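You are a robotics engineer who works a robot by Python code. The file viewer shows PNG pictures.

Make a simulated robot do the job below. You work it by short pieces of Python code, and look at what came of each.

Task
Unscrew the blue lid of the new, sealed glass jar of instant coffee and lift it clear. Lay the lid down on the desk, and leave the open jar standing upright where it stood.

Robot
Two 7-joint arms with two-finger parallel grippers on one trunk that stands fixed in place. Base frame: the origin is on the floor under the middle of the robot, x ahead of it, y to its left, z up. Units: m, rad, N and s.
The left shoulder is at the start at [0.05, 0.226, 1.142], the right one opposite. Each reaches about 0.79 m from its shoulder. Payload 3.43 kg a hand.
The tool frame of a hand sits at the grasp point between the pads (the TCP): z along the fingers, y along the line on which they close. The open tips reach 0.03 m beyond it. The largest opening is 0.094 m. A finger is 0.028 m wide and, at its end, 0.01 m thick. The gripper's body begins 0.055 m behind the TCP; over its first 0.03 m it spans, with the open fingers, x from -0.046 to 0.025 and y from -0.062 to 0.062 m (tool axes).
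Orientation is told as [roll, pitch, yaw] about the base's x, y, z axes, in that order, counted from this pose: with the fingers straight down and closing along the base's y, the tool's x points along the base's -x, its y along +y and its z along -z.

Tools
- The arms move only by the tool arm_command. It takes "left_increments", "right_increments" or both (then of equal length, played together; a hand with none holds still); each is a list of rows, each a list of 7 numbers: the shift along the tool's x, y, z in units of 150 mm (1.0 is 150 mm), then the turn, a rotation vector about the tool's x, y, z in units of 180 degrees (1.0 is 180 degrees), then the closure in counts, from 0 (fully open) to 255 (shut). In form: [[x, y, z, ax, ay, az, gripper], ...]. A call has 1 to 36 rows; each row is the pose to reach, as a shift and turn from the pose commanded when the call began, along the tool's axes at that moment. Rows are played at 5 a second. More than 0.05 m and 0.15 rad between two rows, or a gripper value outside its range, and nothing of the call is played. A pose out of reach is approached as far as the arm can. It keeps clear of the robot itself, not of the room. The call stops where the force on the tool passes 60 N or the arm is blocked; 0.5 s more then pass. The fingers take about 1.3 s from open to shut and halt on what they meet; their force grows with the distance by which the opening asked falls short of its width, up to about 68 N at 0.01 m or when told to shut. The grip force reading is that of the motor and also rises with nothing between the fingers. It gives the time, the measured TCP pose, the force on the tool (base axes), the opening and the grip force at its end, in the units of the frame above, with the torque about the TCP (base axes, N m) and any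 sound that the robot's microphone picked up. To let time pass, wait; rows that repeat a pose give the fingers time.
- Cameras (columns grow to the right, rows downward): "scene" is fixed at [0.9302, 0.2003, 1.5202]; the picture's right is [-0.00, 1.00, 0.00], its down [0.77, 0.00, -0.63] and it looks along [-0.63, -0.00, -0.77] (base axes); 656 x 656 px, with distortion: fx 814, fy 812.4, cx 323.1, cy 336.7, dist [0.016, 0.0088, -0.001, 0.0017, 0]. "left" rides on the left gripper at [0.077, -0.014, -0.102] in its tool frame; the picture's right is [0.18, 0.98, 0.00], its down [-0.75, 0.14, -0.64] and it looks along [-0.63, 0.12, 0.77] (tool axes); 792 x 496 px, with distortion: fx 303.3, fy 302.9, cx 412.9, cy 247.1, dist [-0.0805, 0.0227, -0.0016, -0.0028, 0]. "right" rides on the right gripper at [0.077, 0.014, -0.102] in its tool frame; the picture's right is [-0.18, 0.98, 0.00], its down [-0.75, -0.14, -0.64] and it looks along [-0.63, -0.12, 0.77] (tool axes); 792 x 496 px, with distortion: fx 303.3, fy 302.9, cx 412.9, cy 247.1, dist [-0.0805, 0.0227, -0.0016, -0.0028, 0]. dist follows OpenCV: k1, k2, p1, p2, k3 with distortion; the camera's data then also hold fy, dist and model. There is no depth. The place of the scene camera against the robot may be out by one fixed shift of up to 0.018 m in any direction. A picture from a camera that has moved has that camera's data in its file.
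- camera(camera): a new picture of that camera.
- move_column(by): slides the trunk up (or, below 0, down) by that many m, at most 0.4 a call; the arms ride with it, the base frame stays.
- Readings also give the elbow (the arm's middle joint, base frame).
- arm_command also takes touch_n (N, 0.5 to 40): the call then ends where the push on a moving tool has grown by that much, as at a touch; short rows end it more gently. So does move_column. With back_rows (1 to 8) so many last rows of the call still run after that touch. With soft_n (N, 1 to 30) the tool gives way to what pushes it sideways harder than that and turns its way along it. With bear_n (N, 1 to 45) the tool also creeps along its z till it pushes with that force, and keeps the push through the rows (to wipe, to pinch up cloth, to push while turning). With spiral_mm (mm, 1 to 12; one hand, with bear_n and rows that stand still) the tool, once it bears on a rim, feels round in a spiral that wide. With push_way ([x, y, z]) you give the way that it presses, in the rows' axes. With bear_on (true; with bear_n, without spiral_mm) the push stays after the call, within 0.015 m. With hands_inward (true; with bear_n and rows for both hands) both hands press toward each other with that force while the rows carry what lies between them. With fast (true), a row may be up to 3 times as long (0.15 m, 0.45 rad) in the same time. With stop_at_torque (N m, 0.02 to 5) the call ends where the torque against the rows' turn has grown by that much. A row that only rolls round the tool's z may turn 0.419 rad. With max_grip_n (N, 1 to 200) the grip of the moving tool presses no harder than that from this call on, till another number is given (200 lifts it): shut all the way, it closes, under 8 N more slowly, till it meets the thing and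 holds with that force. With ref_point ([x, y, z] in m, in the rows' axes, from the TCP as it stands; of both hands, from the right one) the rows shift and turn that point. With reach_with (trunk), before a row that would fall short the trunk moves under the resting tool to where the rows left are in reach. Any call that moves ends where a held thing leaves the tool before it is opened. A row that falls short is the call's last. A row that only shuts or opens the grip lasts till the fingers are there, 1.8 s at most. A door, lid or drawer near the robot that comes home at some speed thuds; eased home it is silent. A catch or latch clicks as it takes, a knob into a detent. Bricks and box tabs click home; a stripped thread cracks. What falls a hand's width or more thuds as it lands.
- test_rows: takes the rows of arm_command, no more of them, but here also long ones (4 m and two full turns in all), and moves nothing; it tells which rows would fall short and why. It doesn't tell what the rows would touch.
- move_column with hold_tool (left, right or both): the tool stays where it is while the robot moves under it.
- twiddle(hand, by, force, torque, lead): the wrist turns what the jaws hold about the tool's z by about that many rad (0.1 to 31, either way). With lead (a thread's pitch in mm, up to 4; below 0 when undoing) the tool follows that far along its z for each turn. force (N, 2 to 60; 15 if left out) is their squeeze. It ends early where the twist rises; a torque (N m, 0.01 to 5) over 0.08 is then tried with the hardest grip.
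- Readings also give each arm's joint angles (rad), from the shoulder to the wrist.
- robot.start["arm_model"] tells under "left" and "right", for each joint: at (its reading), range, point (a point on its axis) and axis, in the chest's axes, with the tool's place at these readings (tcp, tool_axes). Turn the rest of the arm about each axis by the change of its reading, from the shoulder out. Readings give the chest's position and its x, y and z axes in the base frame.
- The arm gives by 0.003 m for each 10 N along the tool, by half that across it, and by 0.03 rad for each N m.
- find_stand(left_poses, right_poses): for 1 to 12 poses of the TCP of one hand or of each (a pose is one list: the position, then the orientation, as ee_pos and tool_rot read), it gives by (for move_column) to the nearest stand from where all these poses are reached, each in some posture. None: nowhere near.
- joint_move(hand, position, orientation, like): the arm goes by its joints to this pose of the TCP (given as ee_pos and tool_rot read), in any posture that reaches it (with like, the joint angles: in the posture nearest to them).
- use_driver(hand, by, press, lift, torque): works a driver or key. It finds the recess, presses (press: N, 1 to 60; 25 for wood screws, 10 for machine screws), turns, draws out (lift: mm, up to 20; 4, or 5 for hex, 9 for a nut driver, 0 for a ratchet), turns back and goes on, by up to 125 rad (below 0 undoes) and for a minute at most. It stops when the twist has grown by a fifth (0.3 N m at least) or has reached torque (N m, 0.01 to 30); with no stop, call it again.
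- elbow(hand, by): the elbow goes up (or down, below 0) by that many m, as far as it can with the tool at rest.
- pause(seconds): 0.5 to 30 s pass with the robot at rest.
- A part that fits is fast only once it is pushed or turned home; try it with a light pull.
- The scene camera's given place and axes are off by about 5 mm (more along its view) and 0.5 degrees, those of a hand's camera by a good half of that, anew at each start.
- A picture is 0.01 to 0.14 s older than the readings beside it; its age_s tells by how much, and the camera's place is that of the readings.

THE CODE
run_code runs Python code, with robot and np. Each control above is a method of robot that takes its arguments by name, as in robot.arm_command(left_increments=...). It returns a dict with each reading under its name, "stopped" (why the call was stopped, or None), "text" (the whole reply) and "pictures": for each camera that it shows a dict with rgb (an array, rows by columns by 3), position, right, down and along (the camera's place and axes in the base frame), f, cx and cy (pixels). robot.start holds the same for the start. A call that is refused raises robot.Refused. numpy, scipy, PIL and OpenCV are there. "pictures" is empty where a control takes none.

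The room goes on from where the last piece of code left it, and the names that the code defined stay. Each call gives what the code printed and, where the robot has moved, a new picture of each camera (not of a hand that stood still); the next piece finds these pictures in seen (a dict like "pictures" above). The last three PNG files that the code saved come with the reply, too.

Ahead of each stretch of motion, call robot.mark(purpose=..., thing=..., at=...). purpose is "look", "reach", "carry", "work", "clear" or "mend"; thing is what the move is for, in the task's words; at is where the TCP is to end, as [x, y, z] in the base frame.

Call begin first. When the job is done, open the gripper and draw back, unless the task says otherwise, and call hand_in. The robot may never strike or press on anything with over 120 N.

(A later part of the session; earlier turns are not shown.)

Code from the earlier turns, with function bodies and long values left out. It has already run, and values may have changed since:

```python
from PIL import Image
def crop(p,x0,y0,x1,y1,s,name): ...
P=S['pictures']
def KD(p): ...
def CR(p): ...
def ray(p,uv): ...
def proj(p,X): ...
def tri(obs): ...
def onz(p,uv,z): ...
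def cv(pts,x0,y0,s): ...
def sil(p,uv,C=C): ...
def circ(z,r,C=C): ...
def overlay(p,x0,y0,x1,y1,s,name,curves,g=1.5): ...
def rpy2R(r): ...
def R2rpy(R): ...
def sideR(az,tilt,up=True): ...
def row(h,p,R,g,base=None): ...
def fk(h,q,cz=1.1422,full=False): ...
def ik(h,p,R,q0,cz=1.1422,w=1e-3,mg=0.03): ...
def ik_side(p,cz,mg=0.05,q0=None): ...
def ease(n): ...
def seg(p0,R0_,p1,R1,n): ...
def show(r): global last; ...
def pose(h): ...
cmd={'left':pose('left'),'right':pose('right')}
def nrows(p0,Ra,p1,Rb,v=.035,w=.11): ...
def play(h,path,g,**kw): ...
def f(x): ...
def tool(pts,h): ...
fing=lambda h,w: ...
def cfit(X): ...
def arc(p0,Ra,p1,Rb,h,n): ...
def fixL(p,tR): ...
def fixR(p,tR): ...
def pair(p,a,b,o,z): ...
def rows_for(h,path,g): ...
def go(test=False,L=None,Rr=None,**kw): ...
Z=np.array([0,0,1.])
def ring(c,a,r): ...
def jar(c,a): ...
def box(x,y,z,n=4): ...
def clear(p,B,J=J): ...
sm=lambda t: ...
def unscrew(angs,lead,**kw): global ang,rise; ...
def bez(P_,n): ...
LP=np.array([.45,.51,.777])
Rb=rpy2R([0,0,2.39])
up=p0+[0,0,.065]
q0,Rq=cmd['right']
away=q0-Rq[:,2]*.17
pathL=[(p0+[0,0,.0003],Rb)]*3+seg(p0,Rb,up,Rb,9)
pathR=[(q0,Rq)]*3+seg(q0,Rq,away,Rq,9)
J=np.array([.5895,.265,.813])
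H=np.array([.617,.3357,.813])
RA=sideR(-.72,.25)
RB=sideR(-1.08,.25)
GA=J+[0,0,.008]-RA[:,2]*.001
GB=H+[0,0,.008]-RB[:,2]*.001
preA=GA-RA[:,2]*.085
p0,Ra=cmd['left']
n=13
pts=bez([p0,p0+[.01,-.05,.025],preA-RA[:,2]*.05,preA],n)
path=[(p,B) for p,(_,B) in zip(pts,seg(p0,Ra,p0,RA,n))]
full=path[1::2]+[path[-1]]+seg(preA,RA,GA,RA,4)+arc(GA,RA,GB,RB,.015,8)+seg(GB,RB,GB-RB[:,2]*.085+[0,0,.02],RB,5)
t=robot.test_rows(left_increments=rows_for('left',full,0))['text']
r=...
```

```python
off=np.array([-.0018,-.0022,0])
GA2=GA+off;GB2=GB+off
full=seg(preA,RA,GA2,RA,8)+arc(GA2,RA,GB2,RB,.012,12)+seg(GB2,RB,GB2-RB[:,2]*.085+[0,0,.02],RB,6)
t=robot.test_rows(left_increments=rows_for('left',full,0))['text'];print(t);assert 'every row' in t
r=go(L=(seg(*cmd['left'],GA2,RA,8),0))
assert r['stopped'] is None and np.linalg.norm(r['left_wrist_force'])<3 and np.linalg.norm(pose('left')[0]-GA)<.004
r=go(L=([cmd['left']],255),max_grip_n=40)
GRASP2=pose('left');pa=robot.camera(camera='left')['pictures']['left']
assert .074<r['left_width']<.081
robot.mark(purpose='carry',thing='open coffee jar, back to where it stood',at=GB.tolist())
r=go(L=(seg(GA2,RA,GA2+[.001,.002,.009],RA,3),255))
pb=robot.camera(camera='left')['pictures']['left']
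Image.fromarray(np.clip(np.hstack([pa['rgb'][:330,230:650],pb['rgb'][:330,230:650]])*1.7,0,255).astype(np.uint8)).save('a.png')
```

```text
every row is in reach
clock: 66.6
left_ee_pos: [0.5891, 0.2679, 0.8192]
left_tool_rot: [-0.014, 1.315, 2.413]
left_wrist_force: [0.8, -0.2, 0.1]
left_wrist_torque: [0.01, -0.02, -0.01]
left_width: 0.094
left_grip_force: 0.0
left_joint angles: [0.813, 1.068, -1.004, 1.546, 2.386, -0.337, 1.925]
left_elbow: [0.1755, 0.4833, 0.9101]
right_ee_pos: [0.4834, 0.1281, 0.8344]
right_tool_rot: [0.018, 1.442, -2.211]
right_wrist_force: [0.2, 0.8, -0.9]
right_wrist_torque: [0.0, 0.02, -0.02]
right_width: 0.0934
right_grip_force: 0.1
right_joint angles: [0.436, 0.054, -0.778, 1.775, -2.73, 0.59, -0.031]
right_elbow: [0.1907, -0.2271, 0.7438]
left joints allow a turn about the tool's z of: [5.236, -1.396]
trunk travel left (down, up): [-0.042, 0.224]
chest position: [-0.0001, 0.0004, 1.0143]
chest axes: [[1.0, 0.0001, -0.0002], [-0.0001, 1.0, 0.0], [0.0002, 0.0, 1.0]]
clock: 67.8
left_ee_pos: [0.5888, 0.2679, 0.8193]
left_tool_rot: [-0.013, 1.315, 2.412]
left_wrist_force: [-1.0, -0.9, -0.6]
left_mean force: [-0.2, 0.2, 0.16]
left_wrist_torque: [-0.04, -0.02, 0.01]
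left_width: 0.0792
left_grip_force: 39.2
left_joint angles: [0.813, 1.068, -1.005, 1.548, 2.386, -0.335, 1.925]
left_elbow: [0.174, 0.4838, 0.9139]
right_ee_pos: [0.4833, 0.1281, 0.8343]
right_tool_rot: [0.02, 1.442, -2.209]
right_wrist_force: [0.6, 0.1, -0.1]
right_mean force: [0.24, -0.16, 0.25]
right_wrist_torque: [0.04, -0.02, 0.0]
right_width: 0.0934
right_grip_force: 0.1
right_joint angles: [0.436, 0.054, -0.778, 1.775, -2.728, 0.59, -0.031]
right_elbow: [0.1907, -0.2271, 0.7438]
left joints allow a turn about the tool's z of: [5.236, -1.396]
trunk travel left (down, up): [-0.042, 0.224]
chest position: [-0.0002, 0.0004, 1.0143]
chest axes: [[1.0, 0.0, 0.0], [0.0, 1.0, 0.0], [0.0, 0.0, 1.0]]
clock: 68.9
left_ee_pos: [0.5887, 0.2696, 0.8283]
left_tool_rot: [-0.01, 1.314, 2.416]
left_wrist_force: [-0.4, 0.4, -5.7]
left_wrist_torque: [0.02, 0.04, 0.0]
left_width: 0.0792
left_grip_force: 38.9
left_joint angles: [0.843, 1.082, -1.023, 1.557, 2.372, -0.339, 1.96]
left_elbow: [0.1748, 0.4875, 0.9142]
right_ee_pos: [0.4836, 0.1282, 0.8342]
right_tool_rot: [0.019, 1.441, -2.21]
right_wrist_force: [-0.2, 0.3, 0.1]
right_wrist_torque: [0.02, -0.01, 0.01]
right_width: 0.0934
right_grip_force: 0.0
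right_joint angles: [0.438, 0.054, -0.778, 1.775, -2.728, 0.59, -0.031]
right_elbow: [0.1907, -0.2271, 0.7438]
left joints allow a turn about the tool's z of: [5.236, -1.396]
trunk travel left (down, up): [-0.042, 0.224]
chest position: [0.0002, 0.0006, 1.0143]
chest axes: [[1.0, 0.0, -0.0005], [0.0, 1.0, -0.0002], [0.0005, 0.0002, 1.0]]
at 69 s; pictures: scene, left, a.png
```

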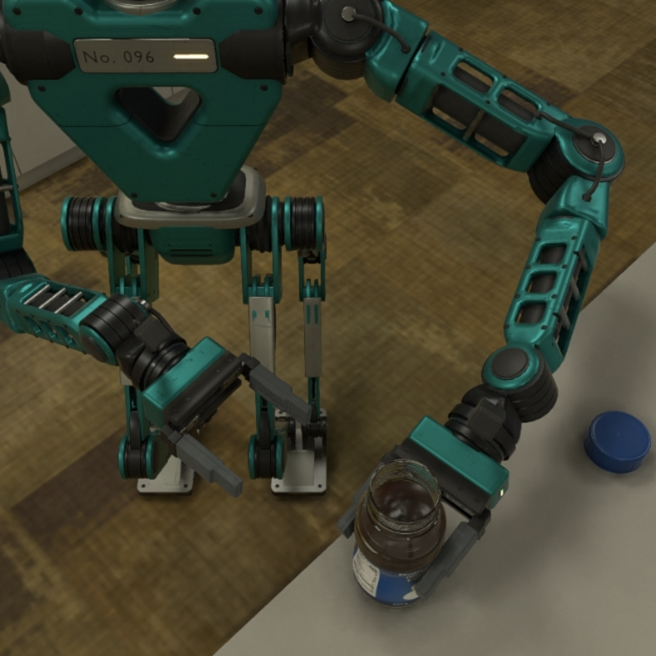

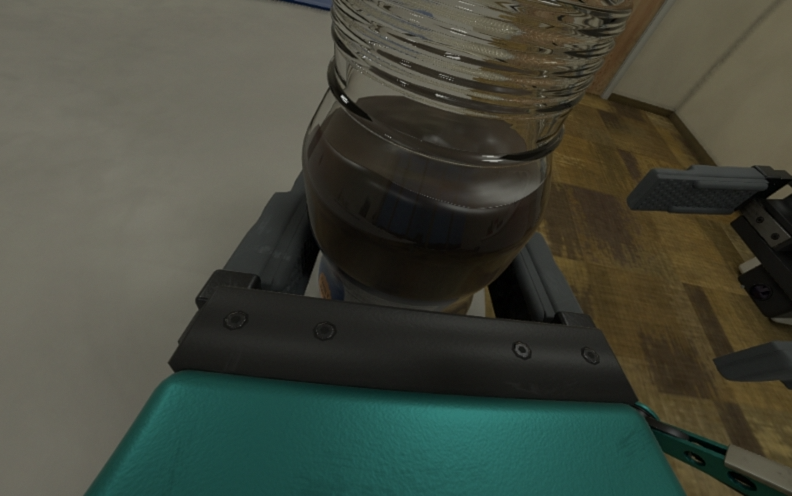

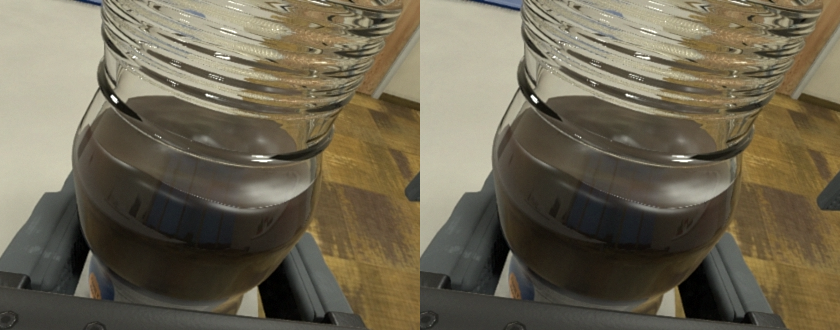

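```python
path=arc(cmd['left'][0],RA,GB2+[0,0,.008],RB,.006,11)
r=go(L=(path,255))
if r and r['stopped'] is None:
    r=go(L=([(GB2+[0,0,d],RB) for d in (.005,.003,.001,-.001,-.003,-.005,-.007)],255),touch_n=5)
ps=robot.camera(camera='scene')['pictures']['scene']
im=np.hstack([P['scene']['rgb'][470:656,400:570],ps['rgb'][470:656,400:570]])
Image.fromarray(np.clip(im*1.5,0,255).astype(np.uint8)).resize((340*4,186*4),Image.BICUBIC).save('a.png')
```

```text
clock: 71.3
left_ee_pos: [0.6157, 0.3382, 0.8285]
left_tool_rot: [-0.011, 1.317, 2.06]
left_wrist_force: [-0.3, -1.2, -5.6]
left_wrist_torque: [0.02, 0.04, 0.0]
left_width: 0.0792
left_grip_force: 39.1
left_joint angles: [1.009, 0.826, -0.88, 0.792, 2.463, -1.206, 1.573]
left_elbow: [0.2411, 0.4382, 0.9096]
right_ee_pos: [0.4836, 0.1283, 0.8341]
right_tool_rot: [0.017, 1.442, -2.211]
right_wrist_force: [0.0, 0.8, -0.9]
right_wrist_torque: [0.05, 0.01, 0.0]
right_width: 0.0934
right_grip_force: 0.0
right_joint angles: [0.436, 0.054, -0.778, 1.775, -2.728, 0.59, -0.031]
right_elbow: [0.1907, -0.2271, 0.7438]
left joints allow a turn about the tool's z of: [4.712, -1.571]
trunk travel left (down, up): [-0.042, 0.224]
chest position: [0.0002, 0.0006, 1.0143]
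chest axes: [[1.0, 0.0, -0.0006], [0.0, 1.0, -0.0003], [0.0006, 0.0003, 1.0]]
clock: 73.1
left_ee_pos: [0.6164, 0.3382, 0.8192]
left_tool_rot: [-0.01, 1.319, 2.05]
left_wrist_force: [-0.9, -1.1, -3.2]
left_wrist_torque: [0.02, 0.0, -0.02]
left_width: 0.0792
left_grip_force: 39.2
left_joint angles: [1.009, 0.803, -0.874, 0.742, 2.457, -1.236, 1.545]
left_elbow: [0.2436, 0.4312, 0.9076]
right_ee_pos: [0.4835, 0.1281, 0.834]
right_tool_rot: [0.019, 1.444, -2.212]
right_wrist_force: [0.0, 0.4, 0.0]
right_wrist_torque: [-0.02, 0.03, 0.02]
right_width: 0.0934
right_grip_force: 0.1
right_joint angles: [0.436, 0.054, -0.778, 1.775, -2.728, 0.59, -0.031]
right_elbow: [0.1907, -0.2271, 0.7438]
left joints allow a turn about the tool's z of: [4.538, -1.571]
trunk travel left (down, up): [-0.042, 0.225]
chest position: [0.0006, 0.0002, 1.0131]
chest axes: [[1.0, 0.0, -0.0003], [0.0, 1.0, -0.0001], [0.0003, 0.0001, 1.0]]
stopped in row 7 (left hand): the force on the tool changed by as much as was asked; the commanded pose now lies on the row's line, as far along as the tool got
at 73 s; pictures: scene, left, a.png
```

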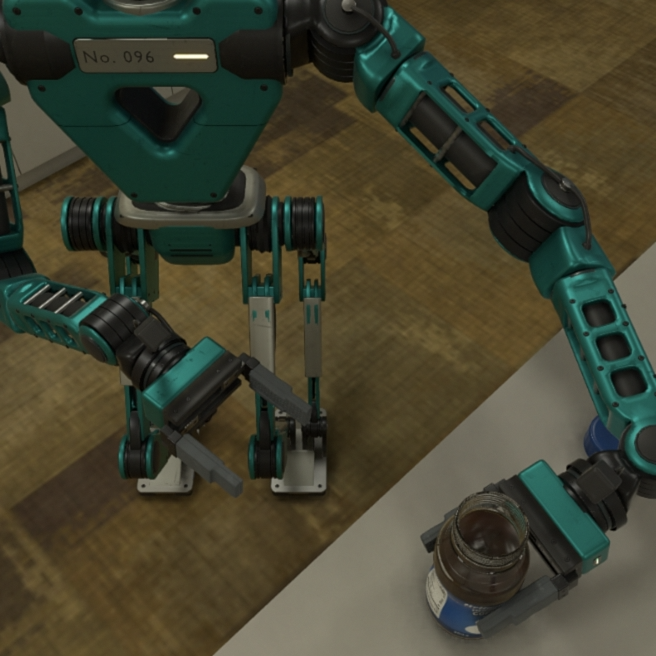

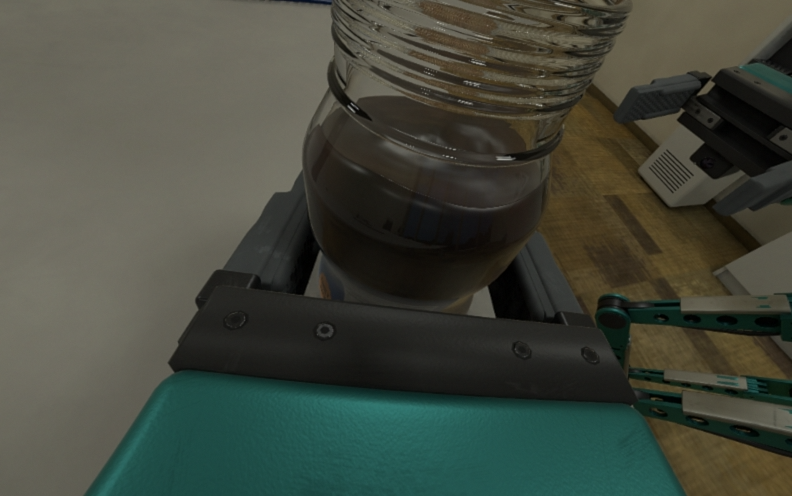

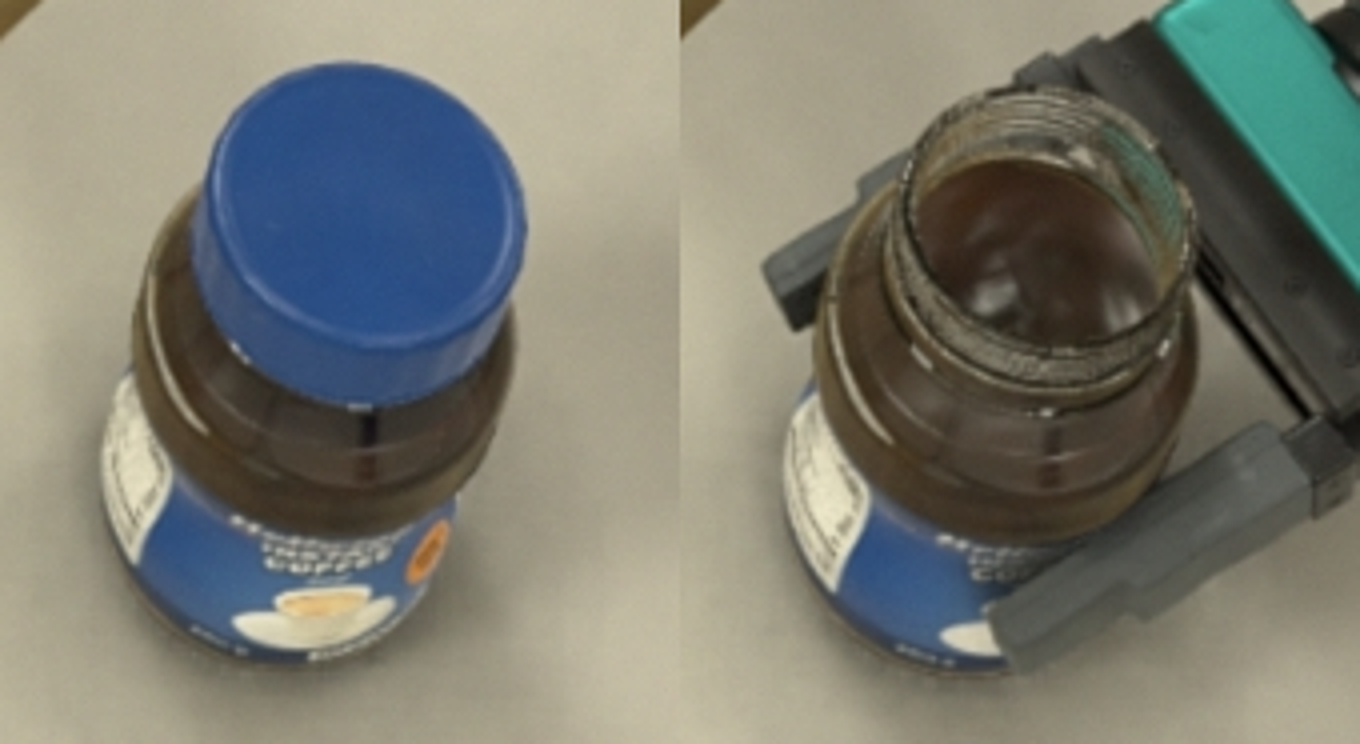

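```python
cmd['left']=(np.array([GB2[0],GB2[1],.8192]),RB)
p0=cmd['left'][0]-[0,0,.0005]
end=p0-RB[:,2]*.11+[-.035,-.01,.06]
pts=bez([p0,p0-RB[:,2]*.07,p0-RB[:,2]*.10+[0,0,.02],end],9)
path=[(p0,RB)]*3+[(p,RB) for p in pts]
print([clear(p-off+[0,.002,0],B,H)[0] for p,B in path])
robot.mark(purpose='clear',thing='open coffee jar',at=end.tolist())
r=go(L=(path,[30,0,0]+[0]*9))
ps=robot.camera(camera='scene')['pictures']['scene']
im=np.hstack([P['scene']['rgb'][470:656,400:570],ps['rgb'][470:656,400:570]])
Image.fromarray(np.clip(im*1.5,0,255).astype(np.uint8)).resize((340*4,186*4),Image.BICUBIC).save('a.png')
crop(robot.camera(camera='right')['pictures']['right'],0,0,792,280,2,'b.png')
```

```text
[0.006, 0.006, 0.006, 0.007, 0.006, 0.011, 0.019, 0.028, 0.035, 0.04, 0.043, 0.045]
clock: 76.4
left_ee_pos: [0.5295, 0.4215, 0.9065]
left_tool_rot: [-0.014, 1.315, 2.05]
left_wrist_force: [-0.5, -0.3, 0.3]
left_wrist_torque: [0.02, 0.0, 0.01]
left_width: 0.0939
left_grip_force: 0.0
left_joint angles: [0.899, 1.18, -0.744, 1.073, 2.562, -1.316, 1.688]
left_elbow: [0.16, 0.5009, 0.9468]
right_ee_pos: [0.4834, 0.1281, 0.8342]
right_tool_rot: [0.022, 1.444, -2.207]
right_wrist_force: [-0.1, -0.4, -0.2]
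right_wrist_torque: [-0.02, 0.01, 0.05]
right_width: 0.0934
right_grip_force: 0.1
right_joint angles: [0.438, 0.054, -0.778, 1.775, -2.728, 0.59, -0.033]
right_elbow: [0.1907, -0.2271, 0.7438]
left joints allow a turn about the tool's z of: [4.887, -1.396]
trunk travel left (down, up): [-0.042, 0.225]
chest position: [0.0004, 0.0001, 1.0132]
chest axes: [[1.0, 0.0, -0.0001], [0.0, 1.0, 0.0], [0.0001, 0.0, 1.0]]
at 76 s; pictures: scene, left, a.png, b.png
```

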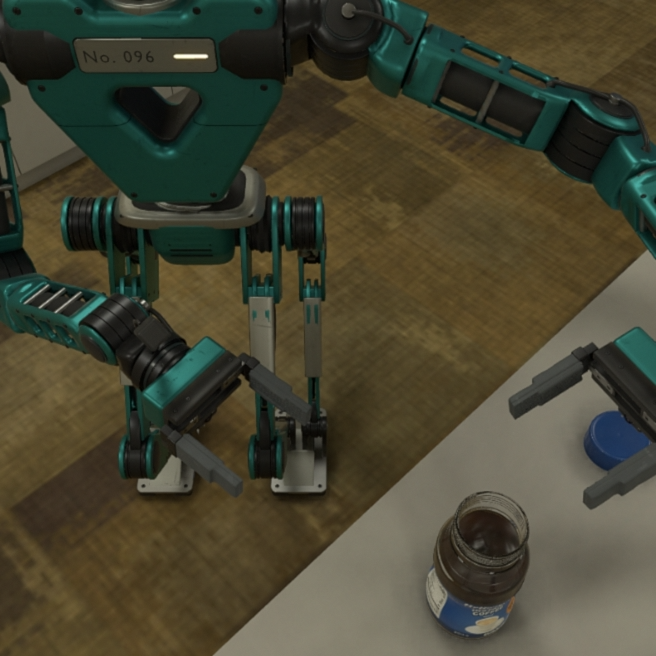

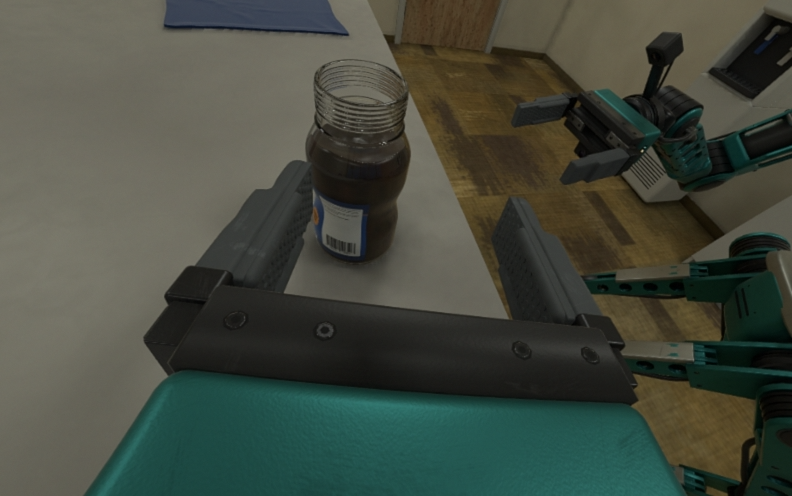

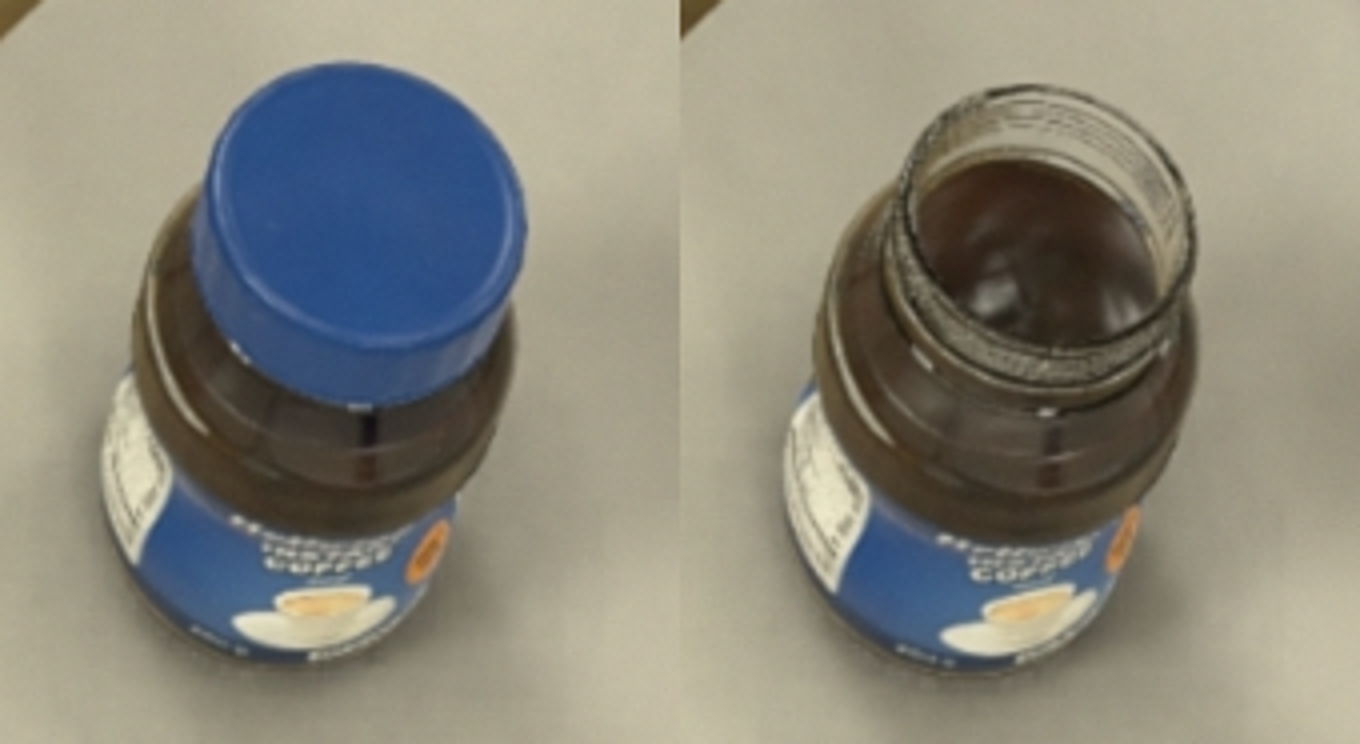

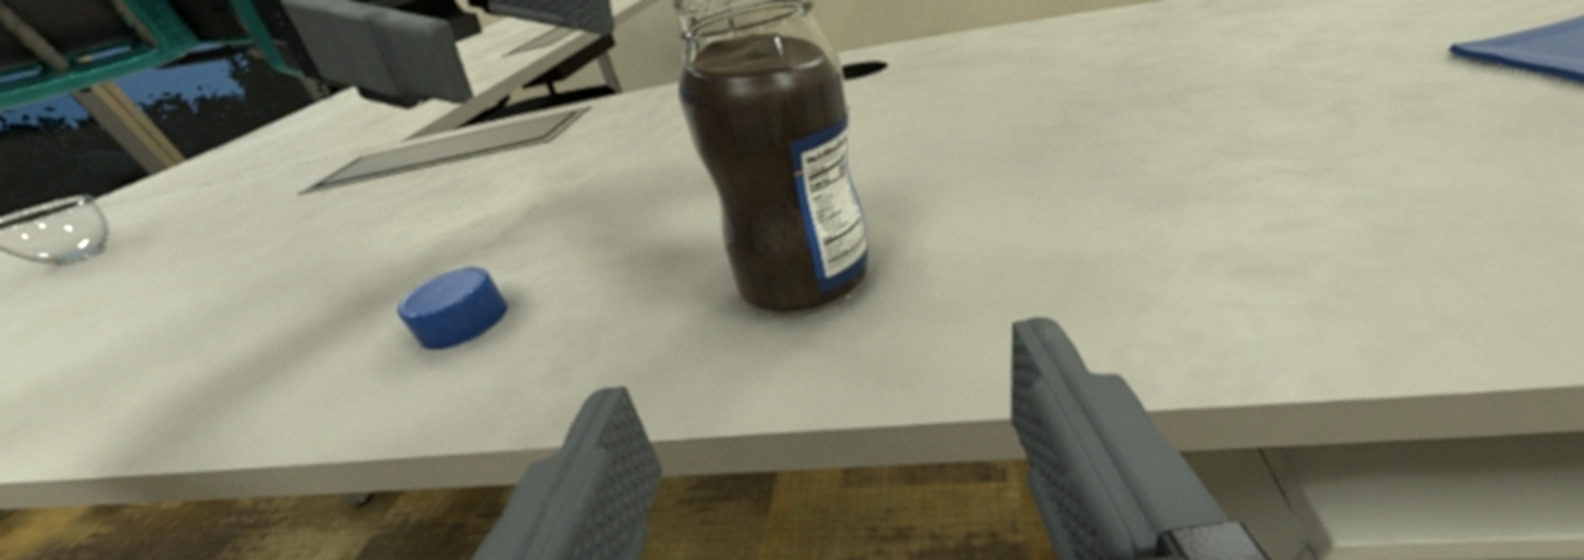

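Request:
hand_in()

```text
Handed in.
```

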